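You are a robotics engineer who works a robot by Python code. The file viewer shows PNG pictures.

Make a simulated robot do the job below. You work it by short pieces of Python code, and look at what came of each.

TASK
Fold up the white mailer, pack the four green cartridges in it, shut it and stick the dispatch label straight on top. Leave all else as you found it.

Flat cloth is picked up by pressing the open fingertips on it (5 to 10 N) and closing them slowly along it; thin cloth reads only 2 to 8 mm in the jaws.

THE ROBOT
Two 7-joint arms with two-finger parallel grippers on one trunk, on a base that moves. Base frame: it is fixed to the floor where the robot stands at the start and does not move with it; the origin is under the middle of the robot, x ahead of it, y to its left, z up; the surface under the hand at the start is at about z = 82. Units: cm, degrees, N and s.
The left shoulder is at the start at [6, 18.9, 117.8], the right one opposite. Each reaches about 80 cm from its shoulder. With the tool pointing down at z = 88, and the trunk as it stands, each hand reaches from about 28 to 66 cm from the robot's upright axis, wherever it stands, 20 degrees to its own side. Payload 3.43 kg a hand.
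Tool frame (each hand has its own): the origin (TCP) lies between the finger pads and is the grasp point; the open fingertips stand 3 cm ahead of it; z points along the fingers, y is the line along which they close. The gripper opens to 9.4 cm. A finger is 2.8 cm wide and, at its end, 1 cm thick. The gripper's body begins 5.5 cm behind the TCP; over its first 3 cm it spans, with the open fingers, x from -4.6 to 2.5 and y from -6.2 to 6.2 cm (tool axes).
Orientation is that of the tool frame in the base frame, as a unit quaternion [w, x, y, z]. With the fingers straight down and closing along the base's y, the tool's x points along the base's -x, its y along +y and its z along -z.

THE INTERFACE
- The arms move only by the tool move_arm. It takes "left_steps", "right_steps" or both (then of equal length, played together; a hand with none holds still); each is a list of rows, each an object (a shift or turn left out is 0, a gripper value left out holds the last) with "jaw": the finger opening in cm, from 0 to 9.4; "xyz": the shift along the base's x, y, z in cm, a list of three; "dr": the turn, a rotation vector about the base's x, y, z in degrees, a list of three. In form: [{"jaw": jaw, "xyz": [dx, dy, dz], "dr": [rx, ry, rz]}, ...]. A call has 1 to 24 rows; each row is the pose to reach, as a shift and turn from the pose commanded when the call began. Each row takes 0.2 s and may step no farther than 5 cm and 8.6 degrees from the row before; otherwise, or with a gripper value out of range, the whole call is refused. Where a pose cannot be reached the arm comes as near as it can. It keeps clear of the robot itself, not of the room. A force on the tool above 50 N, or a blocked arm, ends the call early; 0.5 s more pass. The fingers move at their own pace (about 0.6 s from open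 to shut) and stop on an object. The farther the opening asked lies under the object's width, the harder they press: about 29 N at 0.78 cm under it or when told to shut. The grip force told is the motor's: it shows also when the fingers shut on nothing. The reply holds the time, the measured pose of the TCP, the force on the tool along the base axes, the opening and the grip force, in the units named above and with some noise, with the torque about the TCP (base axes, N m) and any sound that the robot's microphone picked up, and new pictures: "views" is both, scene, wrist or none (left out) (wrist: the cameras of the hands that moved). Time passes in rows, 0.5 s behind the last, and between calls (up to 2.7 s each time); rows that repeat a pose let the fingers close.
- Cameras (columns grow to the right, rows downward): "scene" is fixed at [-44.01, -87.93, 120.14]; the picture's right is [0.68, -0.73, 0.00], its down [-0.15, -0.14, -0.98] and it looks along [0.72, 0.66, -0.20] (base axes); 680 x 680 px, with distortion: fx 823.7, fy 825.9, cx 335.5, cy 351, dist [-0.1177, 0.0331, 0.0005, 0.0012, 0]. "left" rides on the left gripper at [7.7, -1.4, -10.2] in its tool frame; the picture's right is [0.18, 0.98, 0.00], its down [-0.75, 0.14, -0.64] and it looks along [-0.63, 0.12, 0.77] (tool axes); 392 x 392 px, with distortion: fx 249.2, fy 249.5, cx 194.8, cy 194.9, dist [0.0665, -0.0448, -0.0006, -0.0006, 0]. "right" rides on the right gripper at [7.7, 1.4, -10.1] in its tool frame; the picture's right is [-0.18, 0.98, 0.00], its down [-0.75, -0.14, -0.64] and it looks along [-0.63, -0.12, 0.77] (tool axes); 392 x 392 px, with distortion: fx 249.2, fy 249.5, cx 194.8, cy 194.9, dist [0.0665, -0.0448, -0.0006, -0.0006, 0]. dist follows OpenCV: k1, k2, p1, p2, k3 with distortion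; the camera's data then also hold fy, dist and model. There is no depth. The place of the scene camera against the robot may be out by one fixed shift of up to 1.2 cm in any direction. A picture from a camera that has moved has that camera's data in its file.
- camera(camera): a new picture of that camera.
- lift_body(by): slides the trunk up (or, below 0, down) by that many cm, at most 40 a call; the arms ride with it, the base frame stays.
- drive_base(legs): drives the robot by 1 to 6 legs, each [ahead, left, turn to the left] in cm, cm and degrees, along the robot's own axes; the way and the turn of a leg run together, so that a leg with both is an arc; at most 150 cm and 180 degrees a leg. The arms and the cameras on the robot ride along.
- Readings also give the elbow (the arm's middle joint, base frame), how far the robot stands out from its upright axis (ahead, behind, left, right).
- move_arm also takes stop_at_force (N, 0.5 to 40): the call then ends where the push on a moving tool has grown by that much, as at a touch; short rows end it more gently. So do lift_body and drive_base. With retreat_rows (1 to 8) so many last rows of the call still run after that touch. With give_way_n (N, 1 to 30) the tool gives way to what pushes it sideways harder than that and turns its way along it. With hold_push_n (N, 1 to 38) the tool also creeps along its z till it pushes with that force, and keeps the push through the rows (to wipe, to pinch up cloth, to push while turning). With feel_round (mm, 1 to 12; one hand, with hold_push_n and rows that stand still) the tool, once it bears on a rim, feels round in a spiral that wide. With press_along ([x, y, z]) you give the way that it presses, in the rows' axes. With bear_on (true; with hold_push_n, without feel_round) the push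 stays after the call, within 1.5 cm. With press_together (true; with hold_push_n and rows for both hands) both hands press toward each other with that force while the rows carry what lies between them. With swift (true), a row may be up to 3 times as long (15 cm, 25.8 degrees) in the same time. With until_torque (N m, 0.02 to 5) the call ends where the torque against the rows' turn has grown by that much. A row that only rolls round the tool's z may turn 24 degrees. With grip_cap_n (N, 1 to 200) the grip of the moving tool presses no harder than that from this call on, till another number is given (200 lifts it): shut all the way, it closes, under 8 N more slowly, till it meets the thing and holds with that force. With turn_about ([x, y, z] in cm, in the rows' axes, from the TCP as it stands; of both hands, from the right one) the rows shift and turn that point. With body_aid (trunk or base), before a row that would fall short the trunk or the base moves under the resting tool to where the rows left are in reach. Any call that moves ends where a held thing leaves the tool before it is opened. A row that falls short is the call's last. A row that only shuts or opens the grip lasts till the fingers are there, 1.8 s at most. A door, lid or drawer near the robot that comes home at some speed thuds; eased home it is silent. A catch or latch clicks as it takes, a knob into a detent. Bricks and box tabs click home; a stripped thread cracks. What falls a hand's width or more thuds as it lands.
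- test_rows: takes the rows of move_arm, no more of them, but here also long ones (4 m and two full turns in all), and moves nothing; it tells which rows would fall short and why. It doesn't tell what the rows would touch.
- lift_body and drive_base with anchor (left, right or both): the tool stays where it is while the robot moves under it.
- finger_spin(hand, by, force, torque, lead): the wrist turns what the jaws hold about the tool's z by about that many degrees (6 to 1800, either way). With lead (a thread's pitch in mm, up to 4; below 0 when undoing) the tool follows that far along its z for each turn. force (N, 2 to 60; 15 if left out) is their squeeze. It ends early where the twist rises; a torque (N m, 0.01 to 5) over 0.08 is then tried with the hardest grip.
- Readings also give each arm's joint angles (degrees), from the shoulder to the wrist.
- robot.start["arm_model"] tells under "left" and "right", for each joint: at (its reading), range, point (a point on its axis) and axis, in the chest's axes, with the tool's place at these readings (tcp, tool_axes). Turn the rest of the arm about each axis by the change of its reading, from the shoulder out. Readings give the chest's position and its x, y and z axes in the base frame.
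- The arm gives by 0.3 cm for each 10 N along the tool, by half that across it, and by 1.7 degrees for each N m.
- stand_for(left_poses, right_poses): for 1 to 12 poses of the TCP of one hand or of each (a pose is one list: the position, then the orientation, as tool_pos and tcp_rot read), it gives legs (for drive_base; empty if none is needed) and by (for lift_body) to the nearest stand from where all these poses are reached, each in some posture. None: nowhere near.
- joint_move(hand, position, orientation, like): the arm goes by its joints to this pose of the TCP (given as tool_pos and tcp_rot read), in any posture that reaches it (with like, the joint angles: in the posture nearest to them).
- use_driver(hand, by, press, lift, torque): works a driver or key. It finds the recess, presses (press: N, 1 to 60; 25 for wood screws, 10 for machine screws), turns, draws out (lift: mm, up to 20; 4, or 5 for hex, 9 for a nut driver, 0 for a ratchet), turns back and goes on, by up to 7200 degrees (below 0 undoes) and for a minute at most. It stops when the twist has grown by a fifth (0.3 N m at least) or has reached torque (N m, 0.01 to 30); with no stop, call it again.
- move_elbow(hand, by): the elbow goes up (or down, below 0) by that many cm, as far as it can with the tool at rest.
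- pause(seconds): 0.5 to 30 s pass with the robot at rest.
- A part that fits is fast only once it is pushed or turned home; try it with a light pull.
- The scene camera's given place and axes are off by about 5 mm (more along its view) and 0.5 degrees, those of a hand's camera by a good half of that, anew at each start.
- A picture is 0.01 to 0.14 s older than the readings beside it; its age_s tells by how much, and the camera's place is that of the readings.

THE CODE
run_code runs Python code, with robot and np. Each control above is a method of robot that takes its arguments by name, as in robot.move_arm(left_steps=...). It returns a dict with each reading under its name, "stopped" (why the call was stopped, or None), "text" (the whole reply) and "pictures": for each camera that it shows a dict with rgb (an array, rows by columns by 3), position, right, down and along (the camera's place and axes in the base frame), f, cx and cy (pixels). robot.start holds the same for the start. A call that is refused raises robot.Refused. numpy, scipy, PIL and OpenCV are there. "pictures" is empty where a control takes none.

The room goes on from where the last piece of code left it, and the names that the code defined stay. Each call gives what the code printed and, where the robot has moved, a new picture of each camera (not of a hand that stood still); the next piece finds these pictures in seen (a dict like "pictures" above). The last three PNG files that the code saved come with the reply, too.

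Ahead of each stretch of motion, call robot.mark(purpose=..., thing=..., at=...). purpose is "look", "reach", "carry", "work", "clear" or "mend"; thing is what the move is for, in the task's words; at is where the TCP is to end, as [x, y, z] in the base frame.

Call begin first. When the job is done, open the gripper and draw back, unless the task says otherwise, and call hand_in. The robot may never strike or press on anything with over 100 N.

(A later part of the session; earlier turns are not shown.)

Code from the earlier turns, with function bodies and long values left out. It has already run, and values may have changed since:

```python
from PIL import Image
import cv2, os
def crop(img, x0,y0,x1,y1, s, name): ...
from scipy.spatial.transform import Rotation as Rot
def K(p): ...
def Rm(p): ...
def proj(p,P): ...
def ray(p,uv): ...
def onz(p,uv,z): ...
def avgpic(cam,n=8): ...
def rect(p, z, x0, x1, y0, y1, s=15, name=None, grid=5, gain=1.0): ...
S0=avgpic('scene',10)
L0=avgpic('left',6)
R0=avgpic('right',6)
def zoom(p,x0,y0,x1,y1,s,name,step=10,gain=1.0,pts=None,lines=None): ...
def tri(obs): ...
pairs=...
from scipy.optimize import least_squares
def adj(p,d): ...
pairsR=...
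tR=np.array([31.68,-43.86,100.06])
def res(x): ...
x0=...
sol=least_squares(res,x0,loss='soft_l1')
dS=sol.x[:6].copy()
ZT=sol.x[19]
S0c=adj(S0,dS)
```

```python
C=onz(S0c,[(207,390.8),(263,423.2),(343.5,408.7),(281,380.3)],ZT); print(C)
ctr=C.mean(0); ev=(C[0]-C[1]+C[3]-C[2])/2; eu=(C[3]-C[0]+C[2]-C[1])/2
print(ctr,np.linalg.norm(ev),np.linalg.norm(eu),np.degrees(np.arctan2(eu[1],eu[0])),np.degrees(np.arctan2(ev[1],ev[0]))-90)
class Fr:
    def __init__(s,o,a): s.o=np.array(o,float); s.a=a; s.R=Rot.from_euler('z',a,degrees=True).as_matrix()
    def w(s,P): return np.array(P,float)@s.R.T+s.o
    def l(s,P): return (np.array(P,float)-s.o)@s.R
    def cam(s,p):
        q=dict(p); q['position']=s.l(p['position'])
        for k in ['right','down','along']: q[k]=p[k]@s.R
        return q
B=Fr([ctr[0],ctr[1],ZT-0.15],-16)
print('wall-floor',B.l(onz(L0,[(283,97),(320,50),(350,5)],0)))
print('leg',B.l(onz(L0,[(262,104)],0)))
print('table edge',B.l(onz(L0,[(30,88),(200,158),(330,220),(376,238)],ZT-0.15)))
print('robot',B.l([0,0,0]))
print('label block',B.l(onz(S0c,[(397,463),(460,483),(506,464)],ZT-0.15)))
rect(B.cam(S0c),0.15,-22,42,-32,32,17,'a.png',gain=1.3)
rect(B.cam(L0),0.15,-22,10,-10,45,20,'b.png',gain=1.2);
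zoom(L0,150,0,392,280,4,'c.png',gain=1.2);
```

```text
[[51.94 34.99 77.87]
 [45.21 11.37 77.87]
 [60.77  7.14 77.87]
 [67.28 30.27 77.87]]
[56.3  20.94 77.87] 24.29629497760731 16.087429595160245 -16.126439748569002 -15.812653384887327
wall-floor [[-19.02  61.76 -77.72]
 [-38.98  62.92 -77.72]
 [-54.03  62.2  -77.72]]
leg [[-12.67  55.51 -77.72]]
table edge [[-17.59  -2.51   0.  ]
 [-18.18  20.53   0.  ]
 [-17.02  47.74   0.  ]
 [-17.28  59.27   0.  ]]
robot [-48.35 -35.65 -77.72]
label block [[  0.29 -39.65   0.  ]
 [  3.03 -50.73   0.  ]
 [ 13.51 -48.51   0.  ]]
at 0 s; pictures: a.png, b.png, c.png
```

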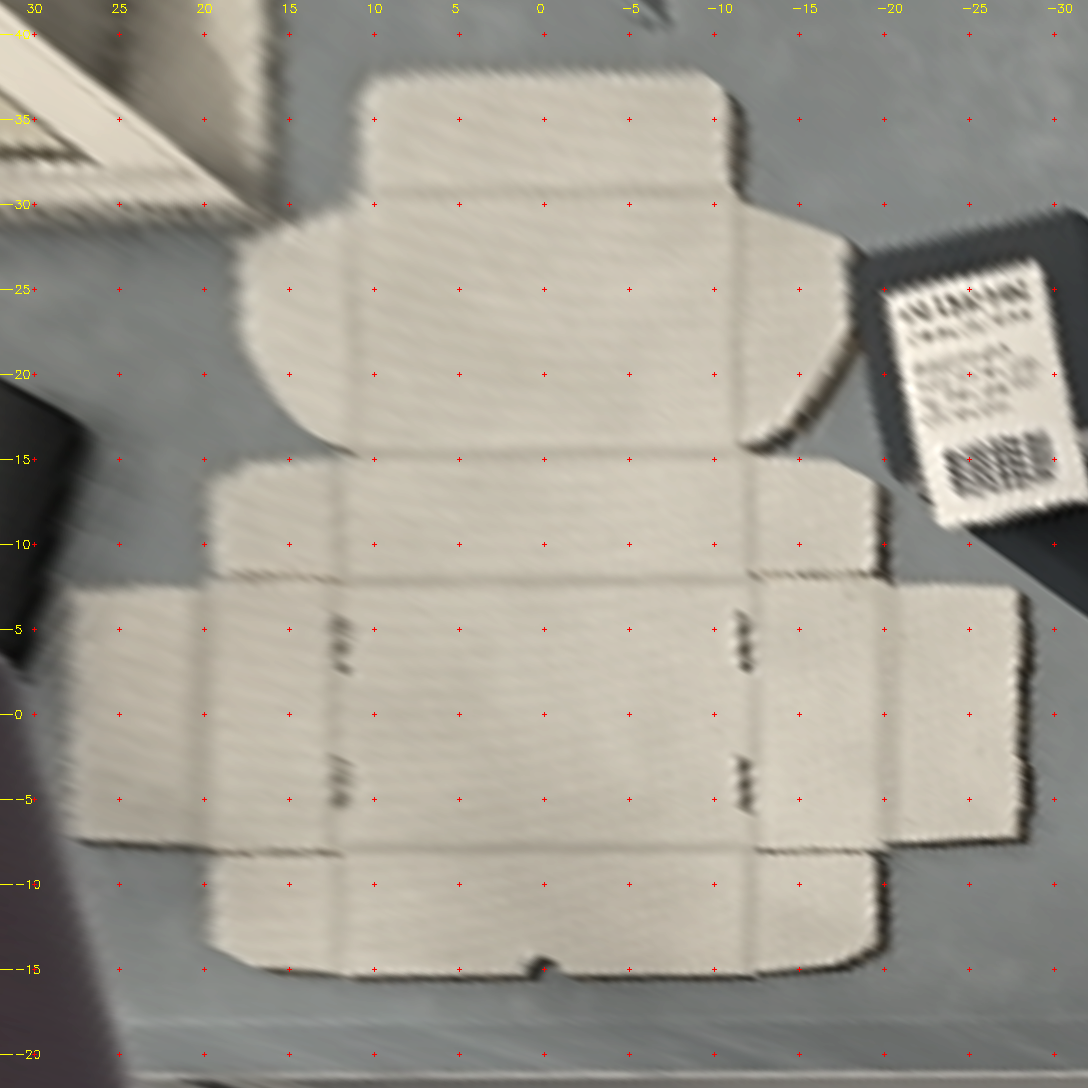

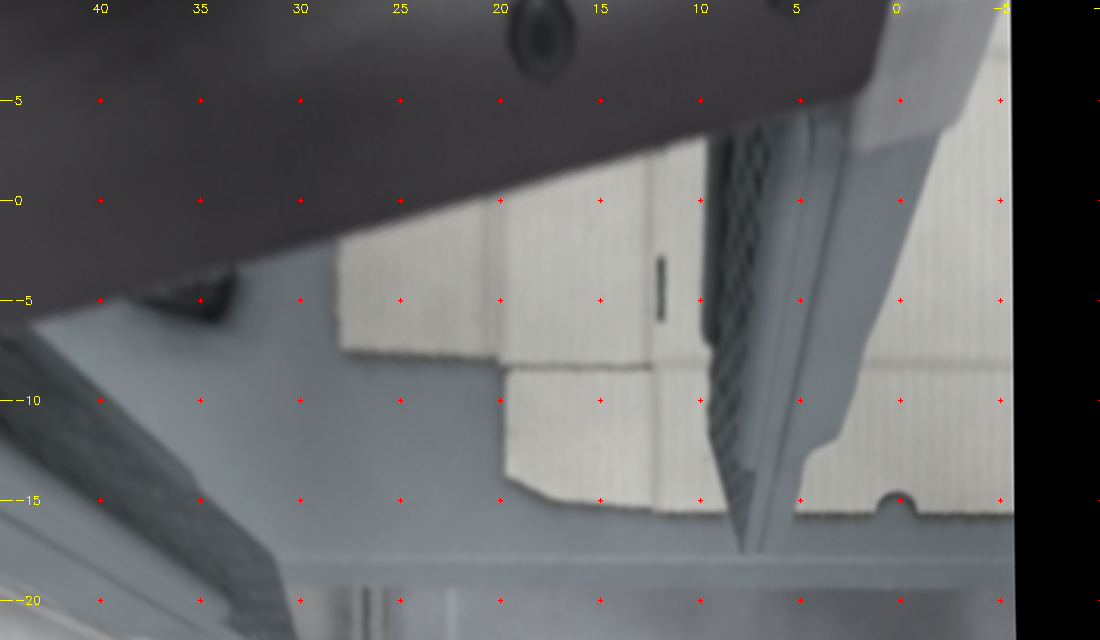

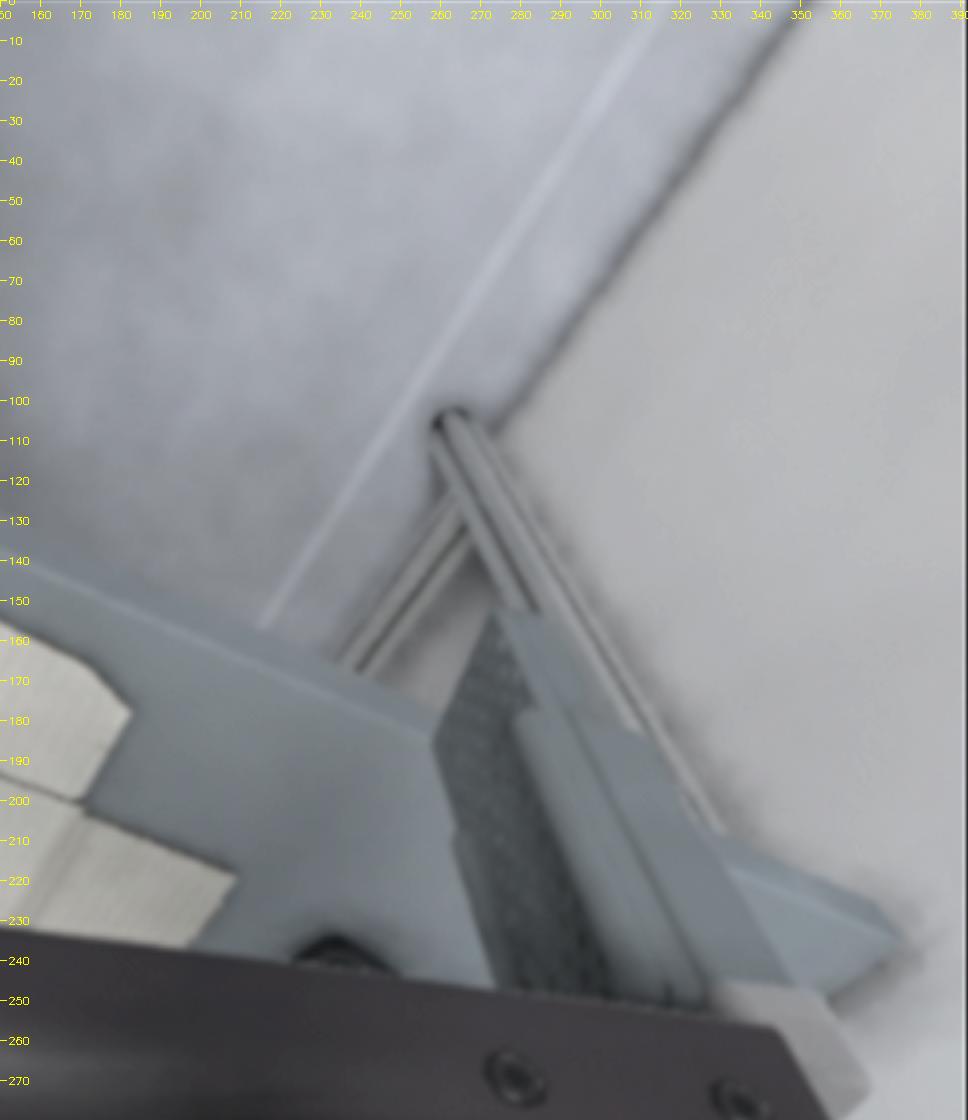

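```python
AM=robot.start['arm_model']
def fk(hand,q,allp=False):
    m=AM[hand]; R=np.eye(3); t=np.zeros(3); pts=[]
    for i in range(7):
        a=np.array(m['axis'][i]); a=a/np.linalg.norm(a); p=np.array(m['point'][i])
        pts.append(R@p+t)
        Ri=Rot.from_rotvec(a*np.radians(q[i]-m['at'][i])).as_matrix()
        t=t+R@(p-Ri@p); R=R@Ri
    P=R@np.array(m['tcp'])+t; Q=R@np.array(m['tool_axes']).T
    return (P,Q,np.array(pts)) if allp else (P,Q)
def ik(hand,P,Q,q0=None):
    m=AM[hand]; rg=np.array(m['range']); q0=np.array(m['at'] if q0 is None else q0,float)
    q0=np.clip(q0,rg[:,0]+2.1,rg[:,1]-2.1)
    def f(q):
        p,R=fk(hand,q)
        return np.r_[p-P,Rot.from_matrix(R@Q.T).as_rotvec()*20,(q-q0)*0.002]
    s=least_squares(f,q0,bounds=(rg[:,0]+2,rg[:,1]-2),max_nfev=60)
    return s.x,np.linalg.norm(s.fun[:6])
DOWN=np.array([[-1.,0,0],[0,1,0],[0,0,-1]])
def rx(a): return Rot.from_euler('x',a,degrees=True).as_matrix()
def ry(a): return Rot.from_euler('y',a,degrees=True).as_matrix()
def rz(a): return Rot.from_euler('z',a,degrees=True).as_matrix()
for chz in (117.7,110,):
  for y in (-28,-15,-5,5):
    row=[]
    for x in (20,24,28,32,40,50,56,60,64):
        q,e=ik('right',np.array([x,y,81-chz]),DOWN); row.append('%4.1f'%e)
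    print(chz,y,row)
print(onz(S0c,[(20,470)],90), onz(S0c,[(228,355)],101), onz(S0c,[(45,400)],101))
d=ray(S0c,[(20,480),(35,670),(228,330),(45,400),(45,340)])
for k in d:
    print([ (S0c['position']+k*(yy-S0c['position'][1])/k[1]).round(1) for yy in (-8,-15,-25)])
```

```text
117.7 -28 [' 0.0', ' 0.0', ' 0.0', ' 0.0', ' 0.0', ' 0.0', ' 0.0', ' 0.0', ' 1.7']
117.7 -15 [' 0.0', ' 0.0', ' 0.0', ' 0.0', ' 0.0', ' 0.0', ' 0.0', ' 0.0', ' 1.4']
117.7 -5 [' 0.0', ' 0.0', ' 0.0', ' 0.0', ' 0.0', ' 0.0', ' 0.0', ' 0.1', ' 2.3']
117.7 5 [' 0.0', ' 0.0', ' 0.0', ' 0.0', ' 0.0', ' 0.0', ' 0.0', ' 1.9', ' 4.1']
110 -28 [' 0.0', ' 0.0', ' 0.0', ' 0.0', ' 0.0', ' 0.0', ' 0.0', ' 0.0', ' 1.6']
110 -15 [' 0.0', ' 0.0', ' 0.0', ' 0.0', ' 0.0', ' 0.0', ' 0.0', ' 0.0', ' 1.4']
110 -5 [' 0.0', ' 0.0', ' 0.0', ' 0.0', ' 0.0', ' 0.0', ' 0.0', ' 0.2', ' 2.1']
110 5 [' 0.0', ' 0.0', ' 0.0', ' 0.0', ' 0.0', ' 0.0', ' 0.0', ' 1.8', ' 3.7']
[[ -8.68 -11.29  90.  ]] [[  9.07 -23.94 101.  ]] [[-12.46 -25.74 101.  ]]
[array([-7.3, -8. , 87.6]), array([-10.5, -15. ,  90.4]), array([-15. , -25. ,  94.4])]
[array([-8.1, -8. , 64.7]), array([-11.2, -15. ,  69.5]), array([-15.7, -25. ,  76.3])]
[array([22.3, -8. , 99.7]), array([ 16.5, -15. , 101.4]), array([  8.3, -25. , 103.9])]
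[array([-3.6, -8. , 95.8]), array([ -7.1, -15. ,  97.8]), array([-12.1, -25. , 100.8])]
[array([ -3. ,  -8. , 102.3]), array([ -6.6, -15. , 103.8]), array([-11.6, -25. , 105.9])]
at 0 s; pictures: none, as the robot has not moved
```

```python
def q2R(q): return Rot.from_quat([q[1],q[2],q[3],q[0]]).as_matrix()
def R2q(R): q=Rot.from_matrix(R).as_quat(); return [q[3],q[0],q[1],q[2]]
tgt=B.w([-37,0,0]); al=rz(8)@np.array([tgt[0]+0.09,tgt[1]-0.04,0])/0.9968
print(tgt,al)
robot.mark(purpose='reach',thing='white mailer',at=B.w([-4,42,22]).tolist())
r=robot.drive_base(legs=[[float(al[0]),float(al[1]),-16.0]])
print(r['text'])
print(B.l(r['chest position']))
S1=avgpic('scene',8); L1=avgpic('left',8); R1=avgpic('right',8)
zoom(L1,0,0,392,280,3,'a.png',gain=1.1); zoom(R1,0,0,392,280,3,'b.png',gain=1.1); zoom(S1,150,220,530,500,3.4,'c.png',gain=1.3);
```

```text
[20.73 31.14 77.72] [16.35 33.8   0.  ]
time_s: 2.8
left_tool_pos: [64.47, 62.77, 99.98]
left_tcp_rot: [-0.001, 0.139, 0.99, 0.001]
left_wrist_force: [-0.1, -0.4, -0.3]
left_ft_torque: [0.0, -0.01, 0.03]
left_opening: 9.39
left_grip_force: 0.1
left_joint angles: [41.4, 15.4, 31.5, 100.2, -0.1, 32.8, -41.3]
left_elbow: [48.51, 55.2, 141.32]
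right_tool_pos: [39.11, -19.76, 100.1]
right_tcp_rot: [-0.002, 0.14, 0.99, 0.0]
right_wrist_force: [0.6, 0.7, 1.0]
right_ft_torque: [0.0, 0.03, 0.02]
right_opening: 9.38
right_grip_force: 0.0
right_joint angles: [44.5, 17.7, 26.8, 103.5, -0.1, 32.0, -44.4]
right_elbow: [30.51, -4.88, 141.48]
trunk travel left (down, up): [-75.0, 24.0]
robot x, y, heading: [20.92, 31.23, -16.1]
stands out: [38.5, 24.5, 48.8, 50.1]
chest position: [21.19, 31.05, 117.76]
chest axes: [[0.9606, -0.2778, -0.0015], [0.2778, 0.9606, -0.0006], [0.0016, 0.0001, 1.0]]
[-36.54   0.04  40.04]
at 3 s; pictures: scene, right, left, a.png, b.png, c.png
```

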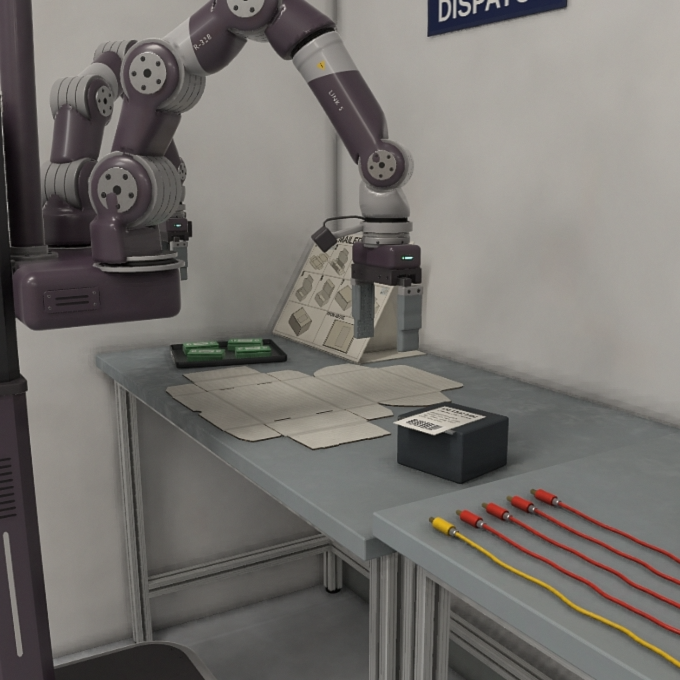

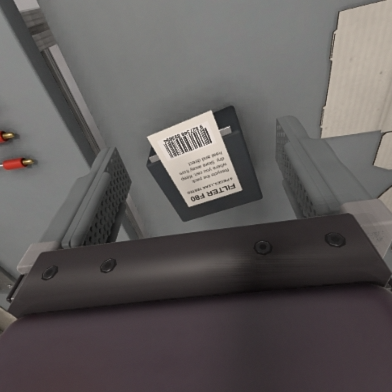

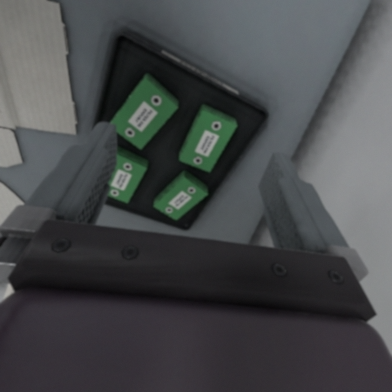

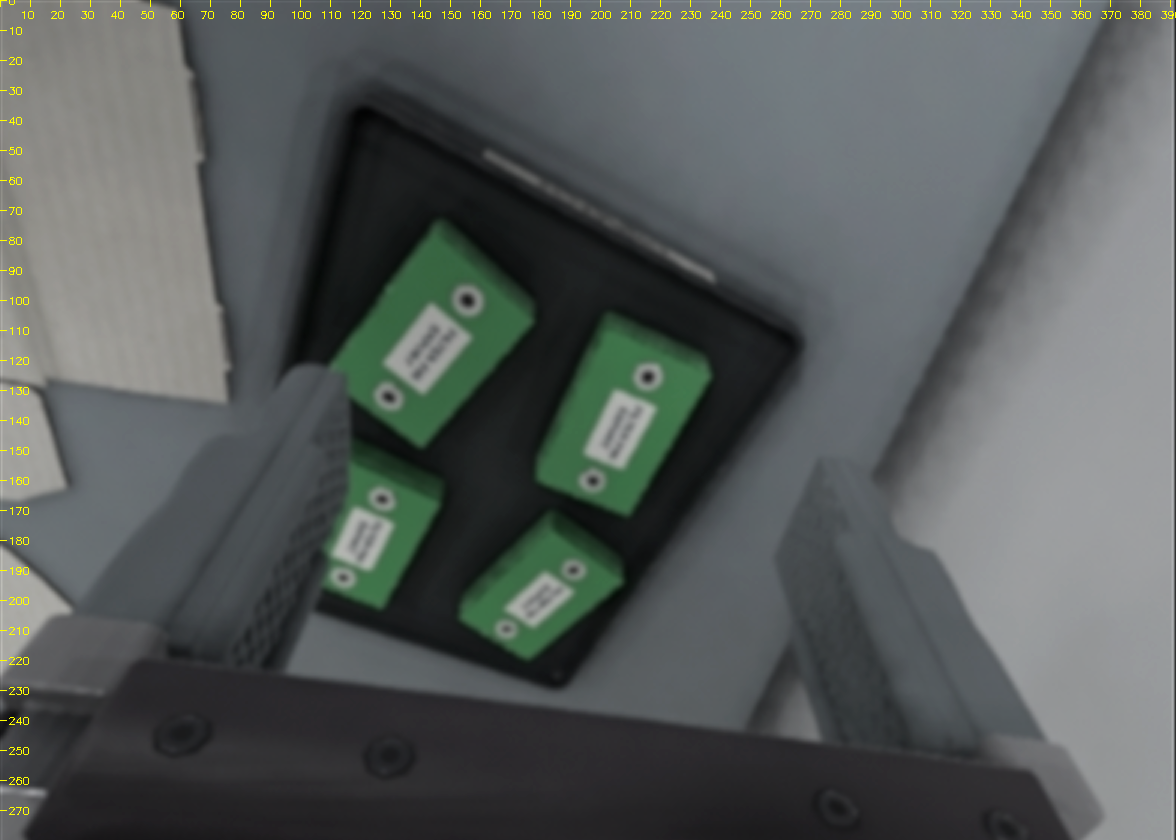

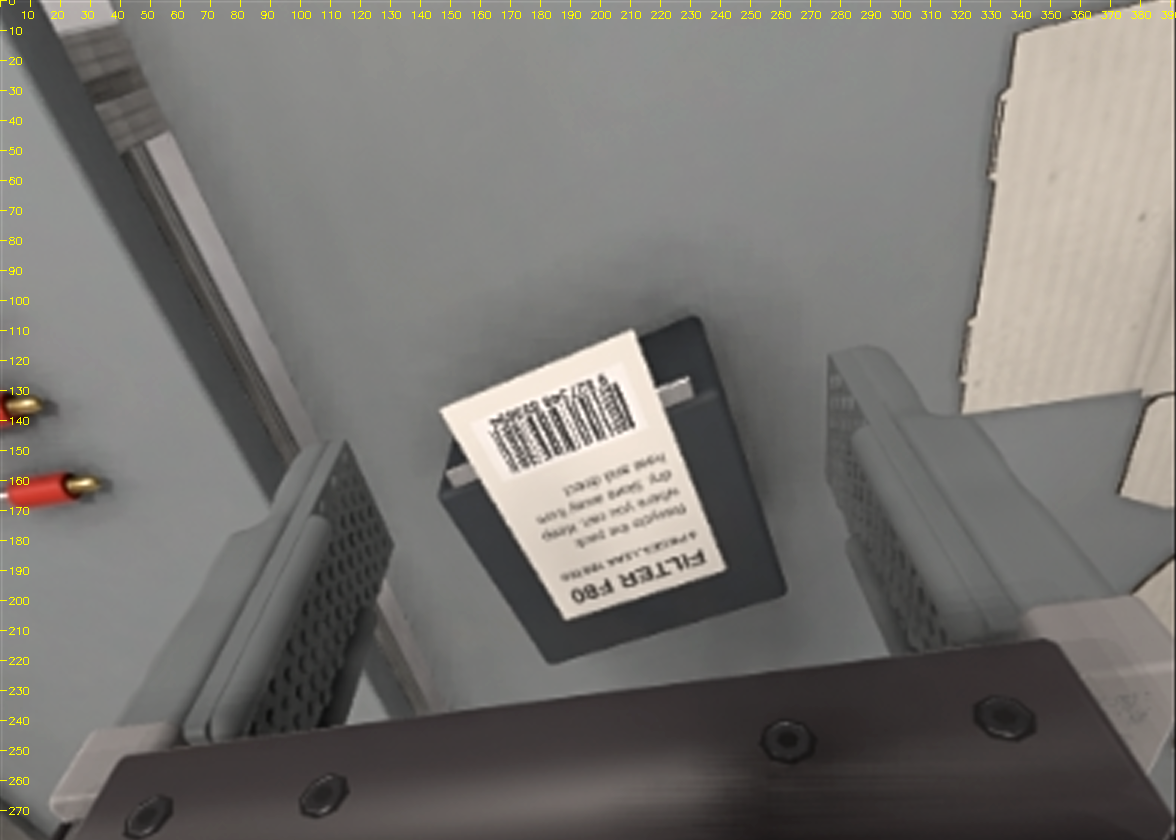

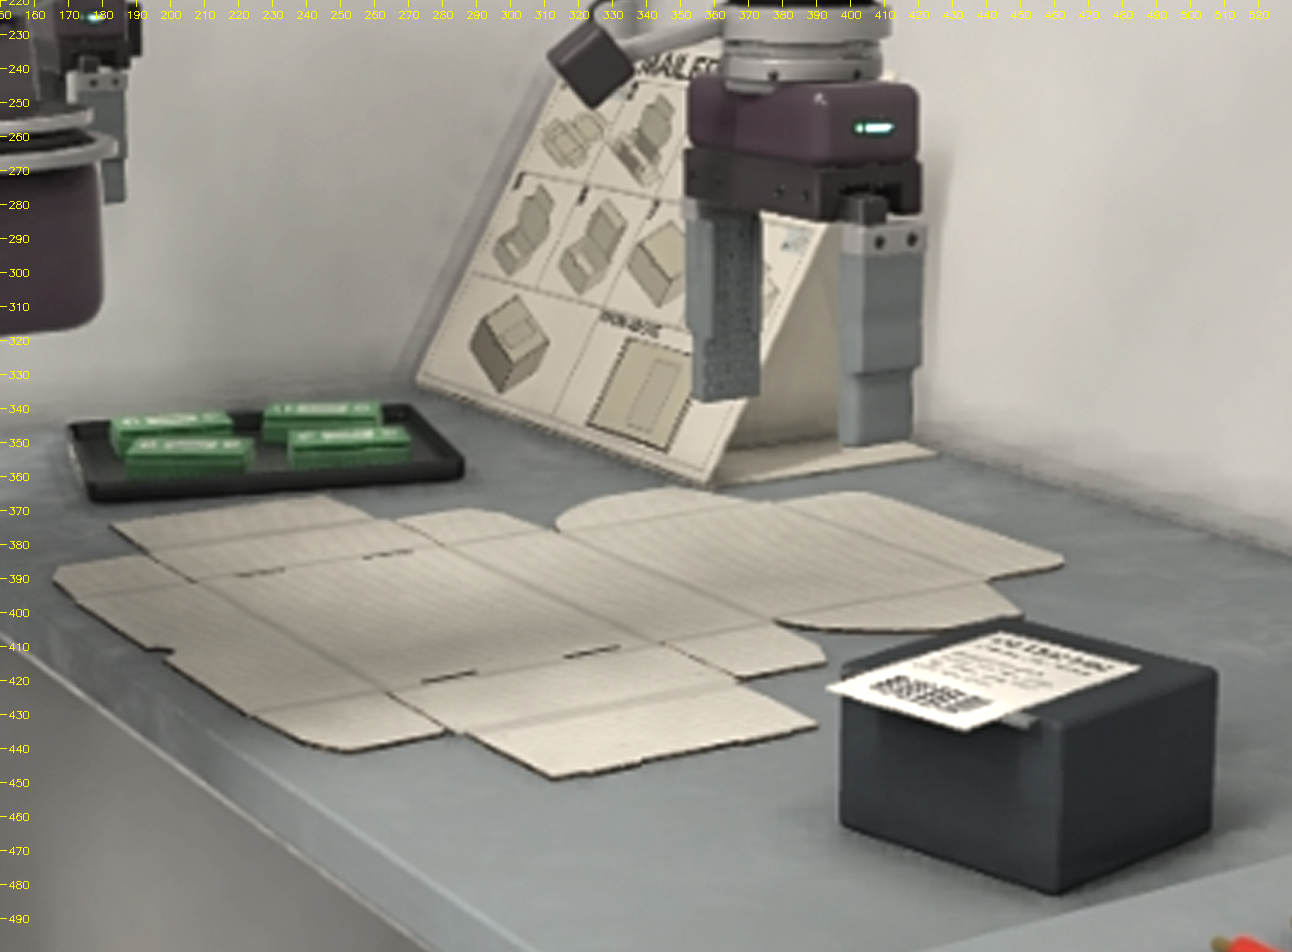

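```python
G=dict(a=7.9,b=12.4,h=7.45,fw=12.15,ear=7.5,so=7.4,st=0.85,si=7.3,lw=11.4,ld=15.45,df=6.6,tk=7.0,t=0.2)
def T(R=np.eye(3),t=(0,0,0)):
    M=np.eye(4); M[:3,:3]=R; M[:3,3]=t; return M
def ap(M,P): P=np.array(P,float); return P@M[:3,:3].T+M[:3,3]
def panels(**A):
    g=G; f=lambda k:A.get(k,0.); a,b,h=g['a'],g['b'],g['h']; out={}; fr={}
    def add(n,M,poly): out[n]=ap(M,[(x,y,0) for x,y in poly]); fr[n]=M
    M0=T(t=(0,0,g['t']/2))
    add('base',M0,[(-a,-b),(a,-b),(a,b),(-a,b)])
    # every child frame: x away from its crease, y along it, z to the inner face
    for n,yaw in (('F',180),('K',0)):
        M=M0@T(rz(yaw))@T(ry(-f(n)),(a,0,0)); w=g['fw']
        add(n,M,[(0,-w),(h,-w),(h,w),(0,w)])
        for s in (1,-1):
            side='L' if (s>0)==(n=='K') else 'R'
            E=M@T(t=(0,s*w,0))@T(rz(90*s))@T(ry(-f(n+side)))
            e=g['ear']; add(n+side,E,[(x,-s*y) for x,y in [(0,0.15),(e,0.15),(e,5.8),(5.1,7.1),(0,7.35)]])
        if n=='K':
            L=M@T(ry(-f('lid')),(h,0,0)); w=g['lw']; d=g['ld']
            add('lid',L,[(0,-w),(d,-w),(d,w),(0,w)])
            add('tuck',L@T(ry(-f('tuck')),(d,0,0)),[(0,-11.1),(5.6,-10.8),(6.6,-10.3),(g['tk'],-9.3),(g['tk'],9.3),(6.6,10.3),(5.6,10.8),(0,11.1)])
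            for s,side in ((1,'L'),(-1,'R')):
                E=L@T(t=(0,s*w,0))@T(rz(90*s))@T(ry(-f('d'+side)))
                add('d'+side,E,[(x,-s*y) for x,y in [(0,0.2),(2.0,1.0),(4.0,3.0),(5.6,5.5),(g['df'],8.2),(g['df'],12.4),(0,14.7)]])
    for side,yaw in (('L',90),('R',-90)):
        M=M0@T(rz(yaw))@T(ry(-f('o'+side)),(b,0,0))
        add('o'+side,M,[(0,-7.85),(g['so'],-7.85),(g['so'],7.85),(0,7.85)])
        M=M@T(ry(-f('s'+side)),(g['so'],0,0))
        add('s'+side,M,[(0,-7.7),(g['st'],-7.7),(g['st'],7.7),(0,7.7)])
        M=M@T(ry(-f('i'+side)),(g['st'],0,0))
        add('i'+side,M,[(0,-7.6),(g['si'],-7.45),(g['si'],7.45),(0,7.6)])
    panels.fr=fr
    return out
def plines(**A): return [np.r_[v,v[:1]] for v in panels(**A).values()]
def hboxes(o,hand='right'):
    s=1 if hand=='right' else -1
    bx=[]
    for k in (1,-1):
        f=lambda a,b:sorted([k*(o/2+a),k*(o/2+b)])
        bx+=[('tip',[-1.3,1.3],f(0,1.0),[0,3]),('fin',[-1.4,1.4],f(0,1.55),[-4.4,0]),('brk',[-1.4,1.4],f(0.4,1.9),[-5.6,-4.4])]
    bx+=[('body',[-4.6,2.5],[-6.2,6.2],[-10.5,-5.5]),('wrist',[-3.7,3.7],[-3.7,3.7],[-17,-10.5]),('j6',[-4.5,4.5],[-4.5,4.5],[-25,-16]),('cam',[6.3,10.5],sorted([s*-0.4,s*3.4]),[-13.2,-9])]
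    return bx
def hlines(P,Q,o,hand='right',which=('tip','fin')):
    Ls=[]
    for n,x,y,z in hboxes(o,hand):
        if n not in which: continue
        c=lambda i,j,k:P+Q@np.array([x[i],y[j],z[k]])
        for k in (0,1): Ls.append([c(0,0,k),c(1,0,k),c(1,1,k),c(0,1,k),c(0,0,k)])
        for i in (0,1):
            for j in (0,1): Ls.append([c(i,j,0),c(i,j,1)])
    return Ls
def samp(poly,d=0.4):
    pts=[]; c=poly.mean(0)
    for s in np.linspace(1,0.1,10):
        q=c+(poly-c)*s
        for i in range(len(q)):
            a,b=q[i],q[(i+1)%len(q)]; n=max(2,int(np.linalg.norm(b-a)/d)); pts.append(np.linspace(a,b,n))
    return np.concatenate(pts)
def hdist(P,Q,o,pts,hand='right'):
    l=(pts-P)@Q; out={}
    for n,x,y,z in hboxes(o,hand):
        lo=np.array([x[0],y[0],z[0]]); hi=np.array([x[1],y[1],z[1]])
        e=np.maximum(lo-l,l-hi); d=np.linalg.norm(np.maximum(e,0),axis=1)+np.minimum(e.max(1),0)
        out[n]=min(out.get(n,99),d.min())
    return out
def near(P,Q,o,hand,A,lim=1.0):
    res=[]
    for k,v in panels(**A).items():
        for n,d in hdist(P,Q,o,samp(v),hand).items():
            if d<lim: res.append('%s-%s %.1f'%(n,k,d))
    for n,x,y,z in hboxes(o,hand):
        zz=min((P+Q@np.array([a,b,c]))[2] for a in x for b in y for c in z)
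        if zz<lim: res.append('%s-table %.2f'%(n,zz))
    return res
def hpts(P,Q,o,hand):
    pts=[]
    for n,x,y,z in hboxes(o,hand):
        g=np.stack(np.meshgrid(np.linspace(*x,5),np.linspace(*y,5),np.linspace(*z,5)),-1).reshape(-1,3); pts.append(g@Q.T+P)
    return np.concatenate(pts)
def hh(PL,QL,oL,PR,QR,oR): return min(hdist(PR,QR,oR,hpts(PL,QL,oL,'left'),'right').values())
dL=sol.x[6:12].copy(); dR=sol.x[12:18].copy()
def sc(p): return B.cam(adj(p,dS))
zoom(sc(S1),150,320,530,480,3.4,'c.png',gain=1.3,lines=plines()+hlines(B.l(r['right_tool_pos']),B.R.T@q2R(r['right_tcp_rot']),9.38))
zoom(B.cam(L1),0,0,130,230,4,'a.png',lines=plines())
zoom(B.cam(R1),260,0,392,230,4,'b.png',lines=plines()+hlines(B.l(r['right_tool_pos']),B.R.T@q2R(r['right_tcp_rot']),9.38));
```

```text
at 3 s; pictures: c.png, a.png, b.png
```

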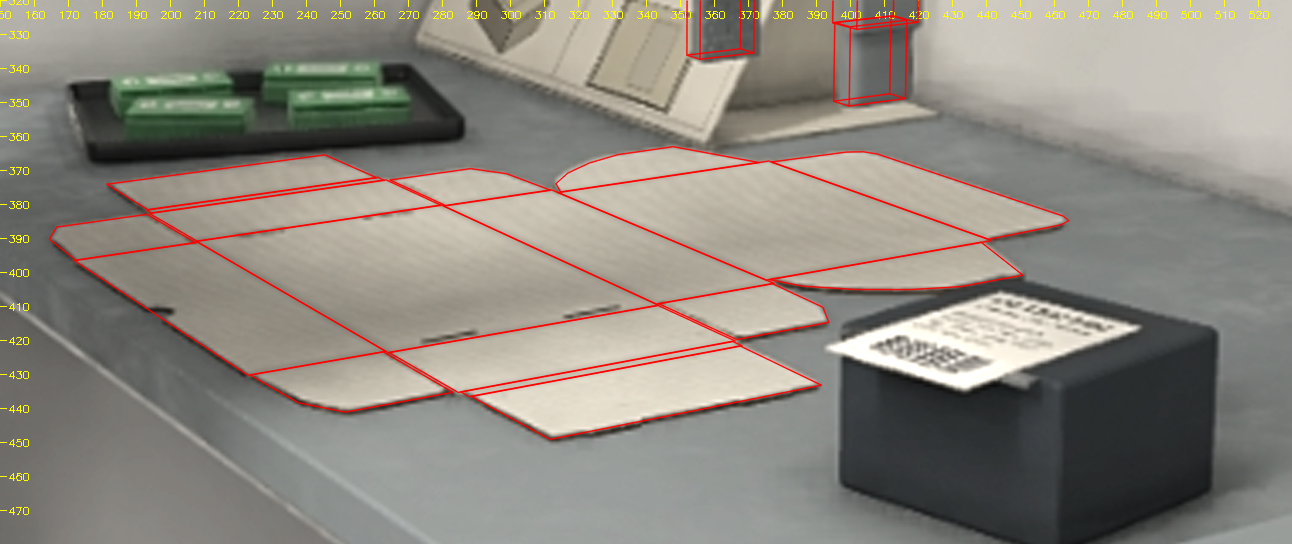

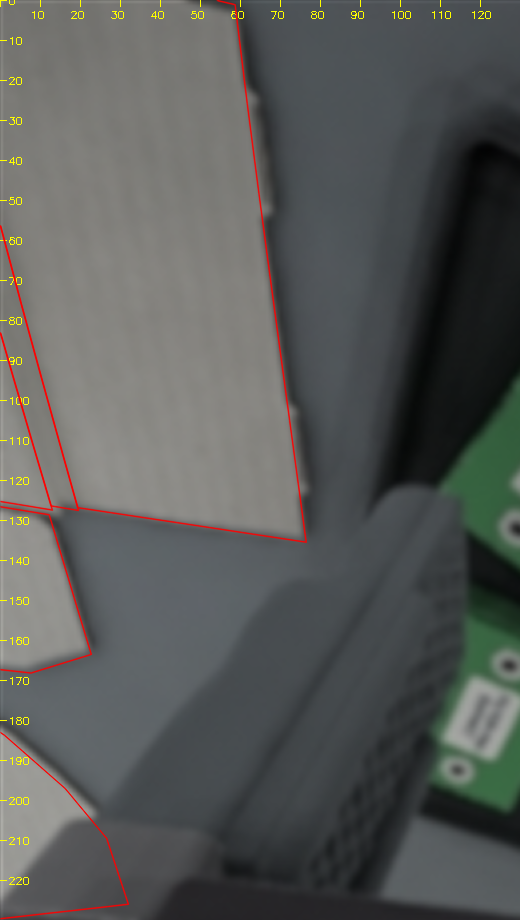

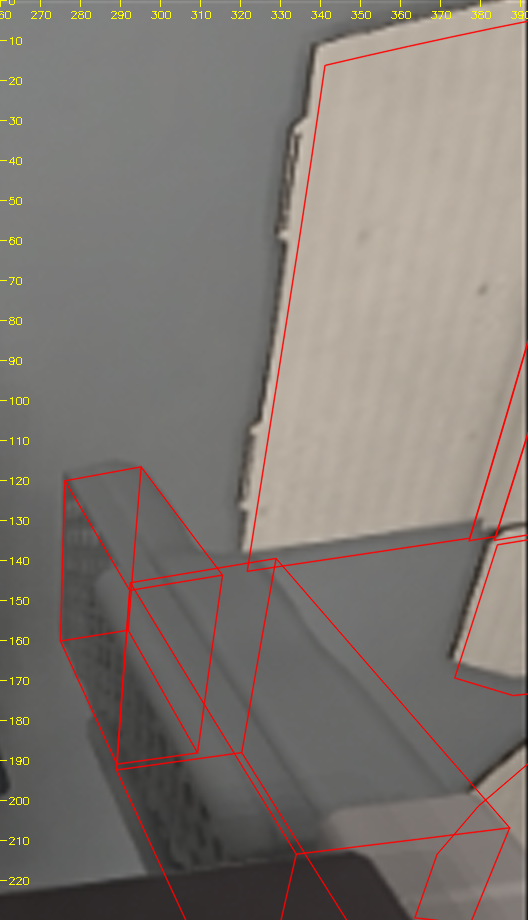

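```python
from scipy.spatial.transform import Slerp
ST={'r':r}
def rd(n=3):
    rs=[robot.camera(camera='left') for i in range(n)]
    return rs
x=rd(1)[0]; print(x.keys())
def pose(hand,r=None):
    r=r or ST['r']
    return B.l(r[hand+'_tool_pos']), B.R.T@q2R(r[hand+'_tcp_rot'])
def rows_from(P0,Q0,seq):
    out=[]
    for P,Q,j in seq:
        d={'xyz':(B.R@(np.array(P)-P0)).round(3).tolist(),'dr':np.degrees(B.R@Rot.from_matrix(Q@Q0.T).as_rotvec()).round(3).tolist()}
        if j is not None: d['jaw']=float(np.clip(j,0,9.4))
        out.append(d)
    return out
def dense(P0,Q0,j0,wps,blend=3.0):
    # smooth dense path through the way points (P,Q,jaw)
    Ps=[np.array(P0,float)]; Qs=[Q0]; Js=[j0]
    for P,Q,j in wps:
        Pa,Qa,ja=Ps[-1],Qs[-1],Js[-1]; Q=Qa if Q is None else Q; j=ja if j is None else j
        rv=Rot.from_matrix(Q@Qa.T).as_rotvec(); L=max(np.linalg.norm(np.array(P)-Pa),np.degrees(np.linalg.norm(rv))*0.55,0.2)
        n=int(np.ceil(L/0.1))
        for s in np.arange(1,n+1)/n:
            Ps.append(Pa+(np.array(P)-Pa)*s); Qs.append(Rot.from_rotvec(rv*s).as_matrix()@Qa); Js.append(ja+(j-ja)*s)
    Ps=np.array(Ps); N=len(Ps); k=int(blend/0.1); Pn=Ps.copy()
    for i in range(N):
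        w=min(k,i,N-1-i); Pn[i]=Ps[i-w:i+w+1].mean(0)
    return Pn,Qs,Js
def plan(P0,Q0,j0,wps,n=None,v=3.0,blend=3.0):
    Ps,Qs,Js=dense(P0,Q0,j0,wps,blend); N=len(Ps)
    if n is None: n=int(min(24,max(2,np.ceil(N*0.1/v*1.15)+1)))
    u=np.arange(1,n+1)/n; w=np.minimum(1,np.minimum((np.arange(n)+0.8)/2.5,(n-np.arange(n)-0.4)/3)); s=np.cumsum(w)/w.sum()
    out=[]
    for t in s*(N-1):
        i=min(int(t),N-2); f=t-i
        out.append((Ps[i]*(1-f)+Ps[i+1]*f,Qs[int(round(t))],Js[int(round(t))]))
    return out
CMD={h:pose(h)+(9.4,) for h in ('left','right')}
def brief(r):
    s='t=%.1f stopped=%s'%(r['time_s'],r['stopped'])
    for h in ('left','right'):
        P,Q=pose(h,r)
        s+='\n %s P=%s z=%s y=%s F=%s T=%s open=%.2f grip=%.1f'%(h,P,Q[:,2],Q[:,1],np.array(r[h+'_wrist_force'])@B.R,np.array(r[h+'_ft_torque'])@B.R,r[h+'_opening'],r[h+'_grip_force'])
    known=('time_s','left_','right_','trunk travel','robot x','stands out','chest ')
    extra=[l for l in r['text'].split('\n') if not l.startswith(known) or 'mean' in l]
    print(s+'\n '+' | '.join(extra))
def sync(h,r=None,j=None):
    CMD[h]=pose(h,r)+(CMD[h][2] if j is None else j,)
def run(L=None,R=None,test=False,quiet=False,nojaw=False,**kw):
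    a={}
    for h,seq in (('left',L),('right',R)):
        if seq is not None:
            a[h+'_steps']=rows_from(CMD[h][0],CMD[h][1],[(P,Q,None if nojaw else j) for P,Q,j in seq])
    if test:
        t=robot.test_rows(**a); print(t['text']); return t
    r=robot.move_arm(**a,**kw); ST['r']=r
    for h,seq in (('left',L),('right',R)):
        if seq is not None:
            j=seq[-1][2] if (seq[-1][2] is not None and not nojaw) else CMD[h][2]
            CMD[h]=(np.array(seq[-1][0],float),seq[-1][1],j)
            P,Q=pose(h,r)
            if r['stopped'] or 'hold_push_n' in kw or 'give_way_n' in kw or np.linalg.norm(P-CMD[h][0])>0.8: CMD[h]=(P,Q,j)
    if not quiet: brief(r)
    return r
def go(L=None,R=None,v=3.0,n=None,blend=3.0,**kw):
    if n is None: n=max(len(plan(*CMD[h],w,None,v,blend)) for h,w in (('left',L),('right',R)) if w is not None)
    sq={h:(plan(*CMD[h],w,n,v,blend) if w is not None else None) for h,w in (('left',L),('right',R))}
    return run(sq['left'],sq['right'],**kw)
def reach(hand,P,Q,q0=None):
    r=ST['r']; Ax=np.array(r['chest axes']); c=np.array(r['chest position'])
    return ik(hand,Ax@(B.w(P)-c),Ax@B.R@Q,r[hand+'_joint angles'] if q0 is None else q0)
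def lean(az,ang):
    # the hand's body leans toward azimuth az (box frame) by ang
    return Rot.from_rotvec(np.radians(ang)*np.array([-np.sin(np.radians(az)),np.cos(np.radians(az)),0])).as_matrix()
QL=lean(135,30)@rz(-45)@DOWN; PLh=np.array([-4,4,0.2])-QL@np.array([1.3,0,3])
QR=lean(0,2)@rz(90)@DOWN
print(QL,PLh,reach('left',PLh,QL)); 
PR=np.array([25.3,-13.0,3.2]); print(reach('right',PR,QR))
run(L=[(PLh,QL,4)],R=[(PR,QR,9.4)],test=True)
for ang in (100,110,120,130):
    print(ang,near(PLh,QL,4,'left',dict(K=ang,lid=15),3))
```

```text
dict_keys(['stopped', 'text', 'taken', 'pictures'])
[[-0.61  0.71  0.35]
 [ 0.61  0.71 -0.35]
 [-0.5   0.   -0.87]] [-4.26  4.26  3.45] (array([ -18.58,   10.51,   93.  ,   74.47,  144.48,   26.78, -170.  ]), np.float64(1.4961278964695934))
(array([ -6.03,  95.12, -12.16,  43.77,   0.29,  53.  , -84.26]), np.float64(0.9186288799209863))
left hand would fall short: row 1 (row 1: joint 3, 7 at its end (1 is at the shoulder); short by 4.9 cm and 7.0 degrees; another posture of the arm reaches the last pose; with body_aid the robot looks for a place from which the rows are in reach)
right hand would fall short: row 1 (row 1: joint 6 at its end (1 is at the shoulder); short by 1.8 cm and 3.0 degrees; no clear posture reaches the last pose from here; it does with the base 10.0 cm ahead and 0.0 to the left; it does with the tool turned by [-4.0, -14.0, 0.0] degrees about the base axes; with body_aid the robot looks for a place from which the rows are in reach)
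100 ['tip-base 0.1', 'fin-base 2.7', 'tip-F 1.7', 'fin-F 2.7', 'tip-table 0.20', 'fin-table 2.75', 'tip-table 0.20', 'fin-table 2.75']
110 ['tip-base 0.1', 'fin-base 2.7', 'tip-F 1.7', 'fin-F 2.7', 'body-lid 0.7', 'wrist-lid 1.6', 'j6-lid 0.5', 'wrist-tuck 1.4', 'j6-tuck 0.1', 'body-dL 1.8', 'wrist-dL 2.2', 'j6-dL 1.4', 'tip-table 0.20', 'fin-table 2.75', 'tip-table 0.20', 'fin-table 2.75']
120 ['tip-base 0.1', 'fin-base 2.7', 'tip-F 1.7', 'fin-F 2.7', 'body-lid -1.2', 'wrist-lid -1.6', 'j6-lid 0.4', 'body-tuck 2.6', 'wrist-tuck -1.5', 'j6-tuck -3.5', 'body-dL 0.1', 'wrist-dL -0.0', 'j6-dL 1.1', 'tip-table 0.20', 'fin-table 2.75', 'tip-table 0.20', 'fin-table 2.75']
130 ['tip-base 0.1', 'fin-base 2.7', 'tip-F 1.7', 'fin-F 2.7', 'fin-lid 1.5', 'brk-lid 0.7', 'body-lid -2.4', 'wrist-lid -2.9', 'j6-lid 1.9', 'body-tuck -0.0', 'wrist-tuck -3.0', 'j6-tuck -1.8', 'brk-dL 3.0', 'body-dL -1.2', 'wrist-dL -1.9', 'j6-dL 2.2', 'tip-table 0.20', 'fin-table 2.75', 'tip-table 0.20', 'fin-table 2.75']
at 3 s; pictures: scene
```

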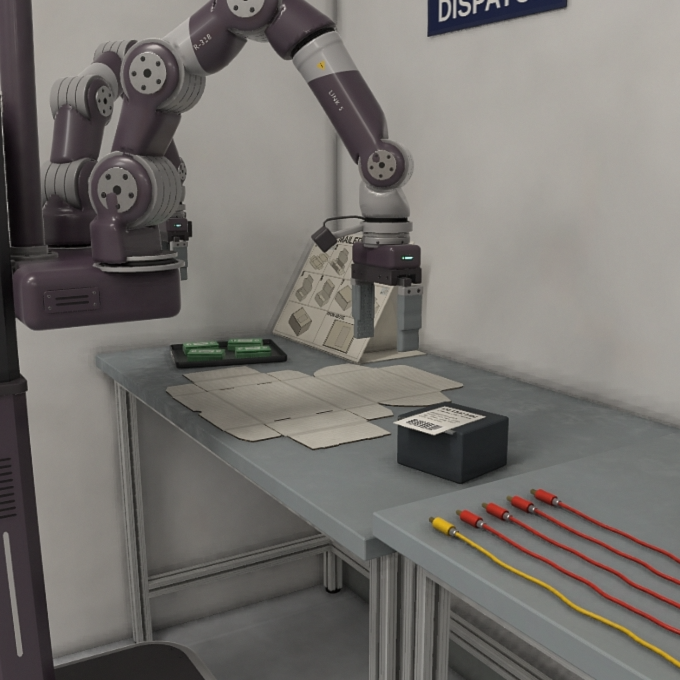

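```python
QRf=lean(180,2)@rz(90)@DOWN
t=run(L=[(np.array([0,7,3.2]),DOWN,4)],R=[(np.array([-11.3,-7,3.1]),QRf,9.4)],test=True)
print(reach('right',np.array([-11.3,-7,3.1]),QRf),reach('left',np.array([0,7,3.2]),DOWN))
if 'short' not in t['text']:
    robot.mark(purpose='reach',thing='white mailer',at=B.w([-11.3,-7,3.1]).tolist())
    r=go(L=[([-2.5,17,17],DOWN,8)],R=[([-8.5,-17,16],rz(55)@DOWN,9.4)],v=4)
    L2=avgpic('left',8); R2=avgpic('right',8); r2=r
    zoom(B.cam(L2),0,0,392,280,3,'a.png',lines=plines()); zoom(B.cam(R2),0,0,392,280,3,'b.png',lines=plines());
```

```text
every row is in reach
(array([-32.53,  33.23,  53.73, 105.81,   4.21, -14.54, -61.69]), np.float64(0.0020425881666150786)) (array([-21.1 ,  40.18,  44.57,  88.8 ,  -0.23,   6.43,  21.46]), np.float64(0.007391346856401053))
t=6.0 stopped=None
 left P=[-2.79 17.1  17.05] z=[ 0.  0. -1.] y=[-0.  1.  0.] F=[-0.23 -0.27 -0.3 ] T=[0.   0.   0.01] open=8.03 grip=0.1
 right P=[ -8.52 -17.31  15.99] z=[ 0.  0. -1.] y=[-0.82  0.57 -0.  ] F=[-0.04  0.51 -0.4 ] T=[-0.01 -0.03 -0.04] open=9.38 grip=0.1
 left joints allow a turn about the tool's z of: [170.0, -170.0] | right joints allow a turn about the tool's z of: [360.0, -280.0]
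at 6 s; pictures: scene, right, left, a.png, b.png
```

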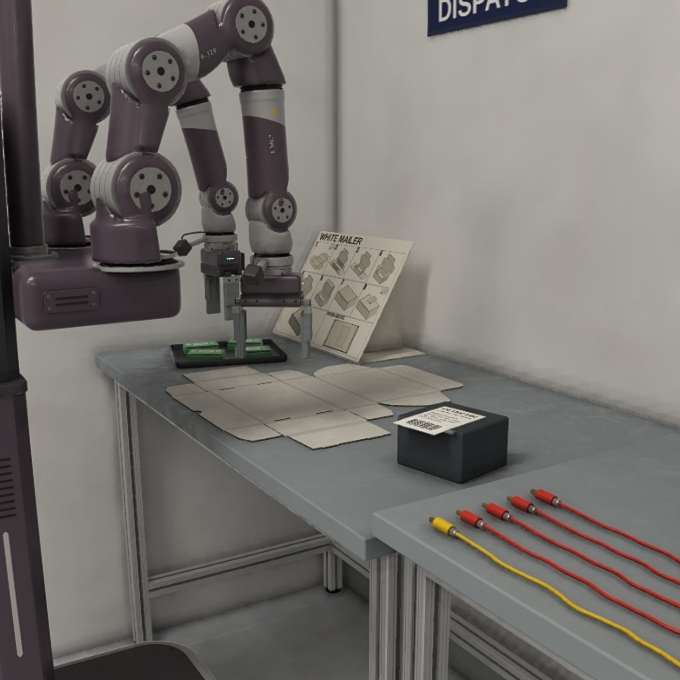

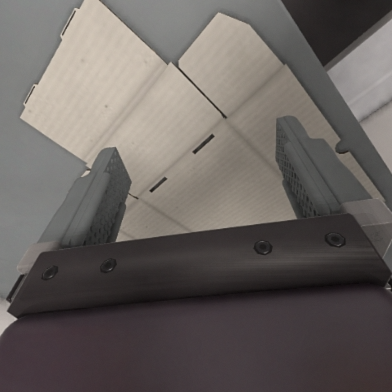

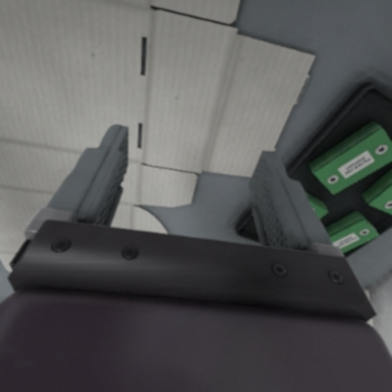

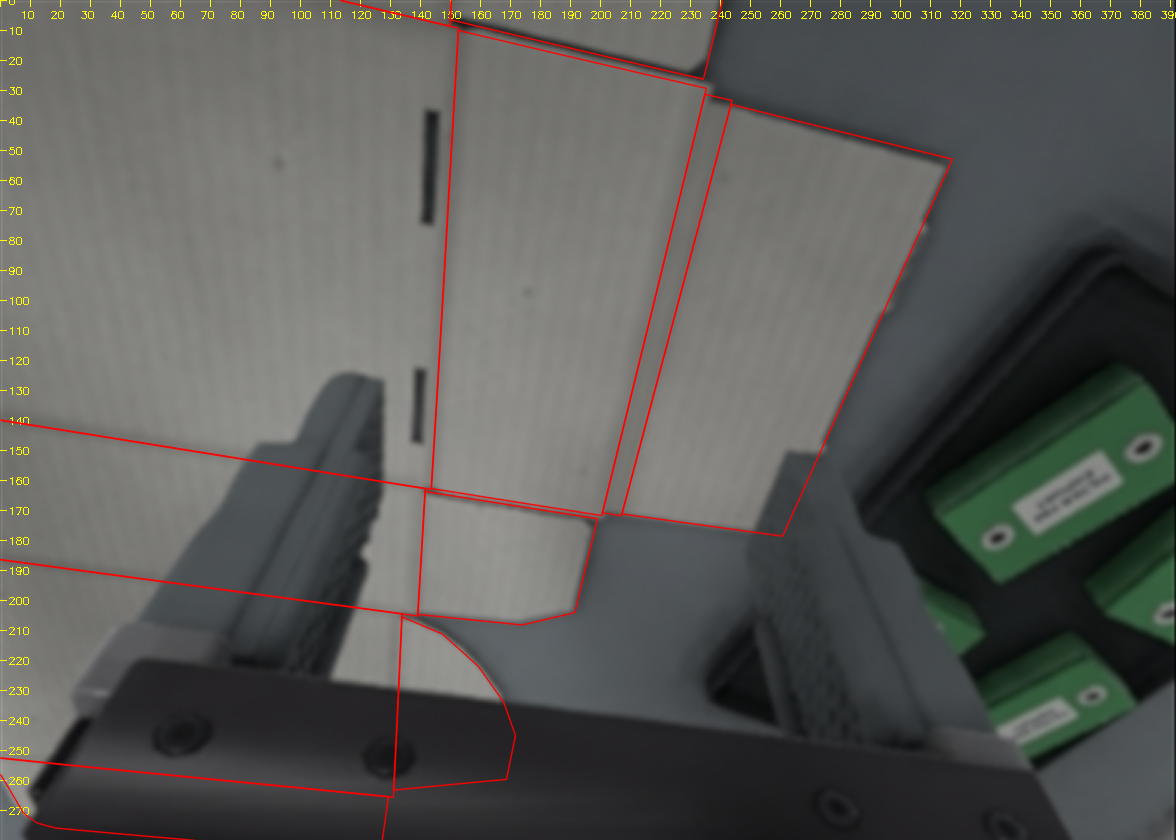

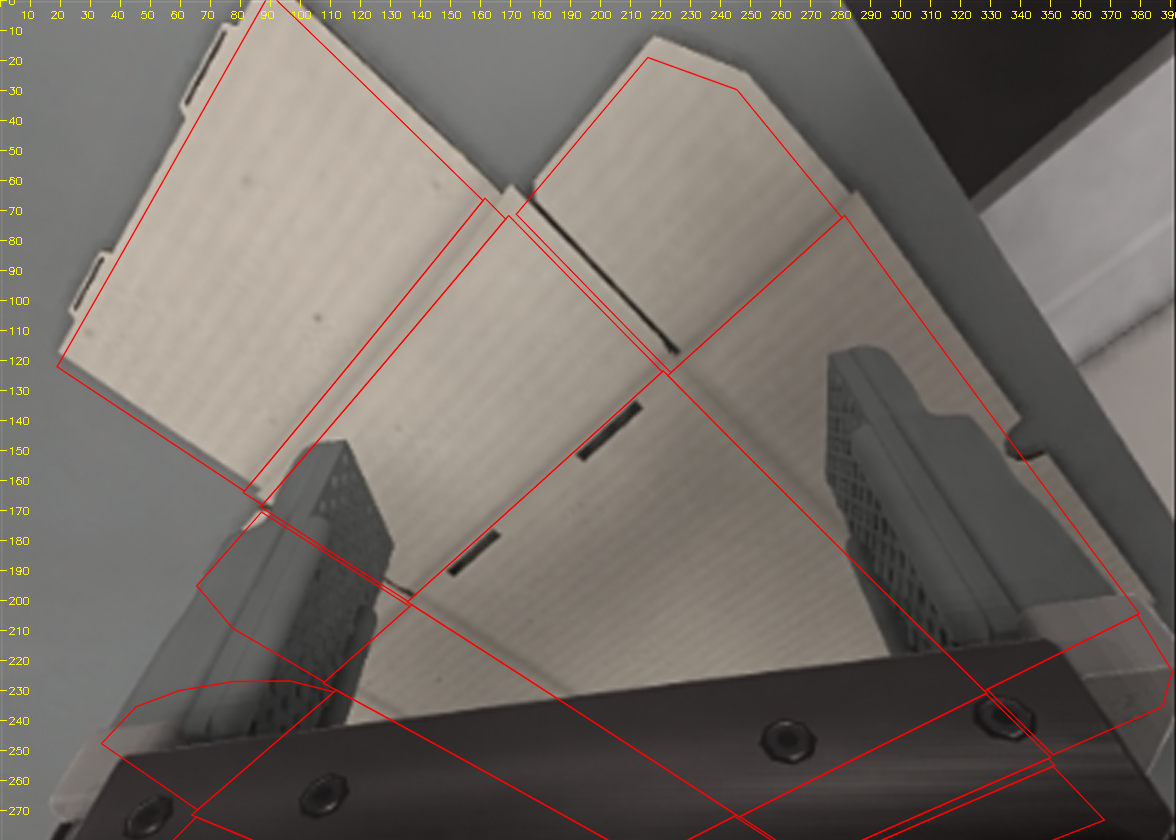

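```python
zoom(R2,10,0,235,205,5.5,'a.png'); zoom(R2,190,0,392,200,5.5,'b.png'); zoom(L2,100,0,330,215,5.2,'c.png',gain=1.4);
print(r2['chest position'],r2['robot x, y, heading'],r2['chest axes'])
```

```text
[21.13, 31.02, 117.74] [20.92, 31.22, -16.1] [[0.9606, -0.2778, -0.001], [0.2778, 0.9606, 0.0], [0.001, -0.0003, 1.0]]
at 6 s; pictures: a.png, b.png, c.png
```

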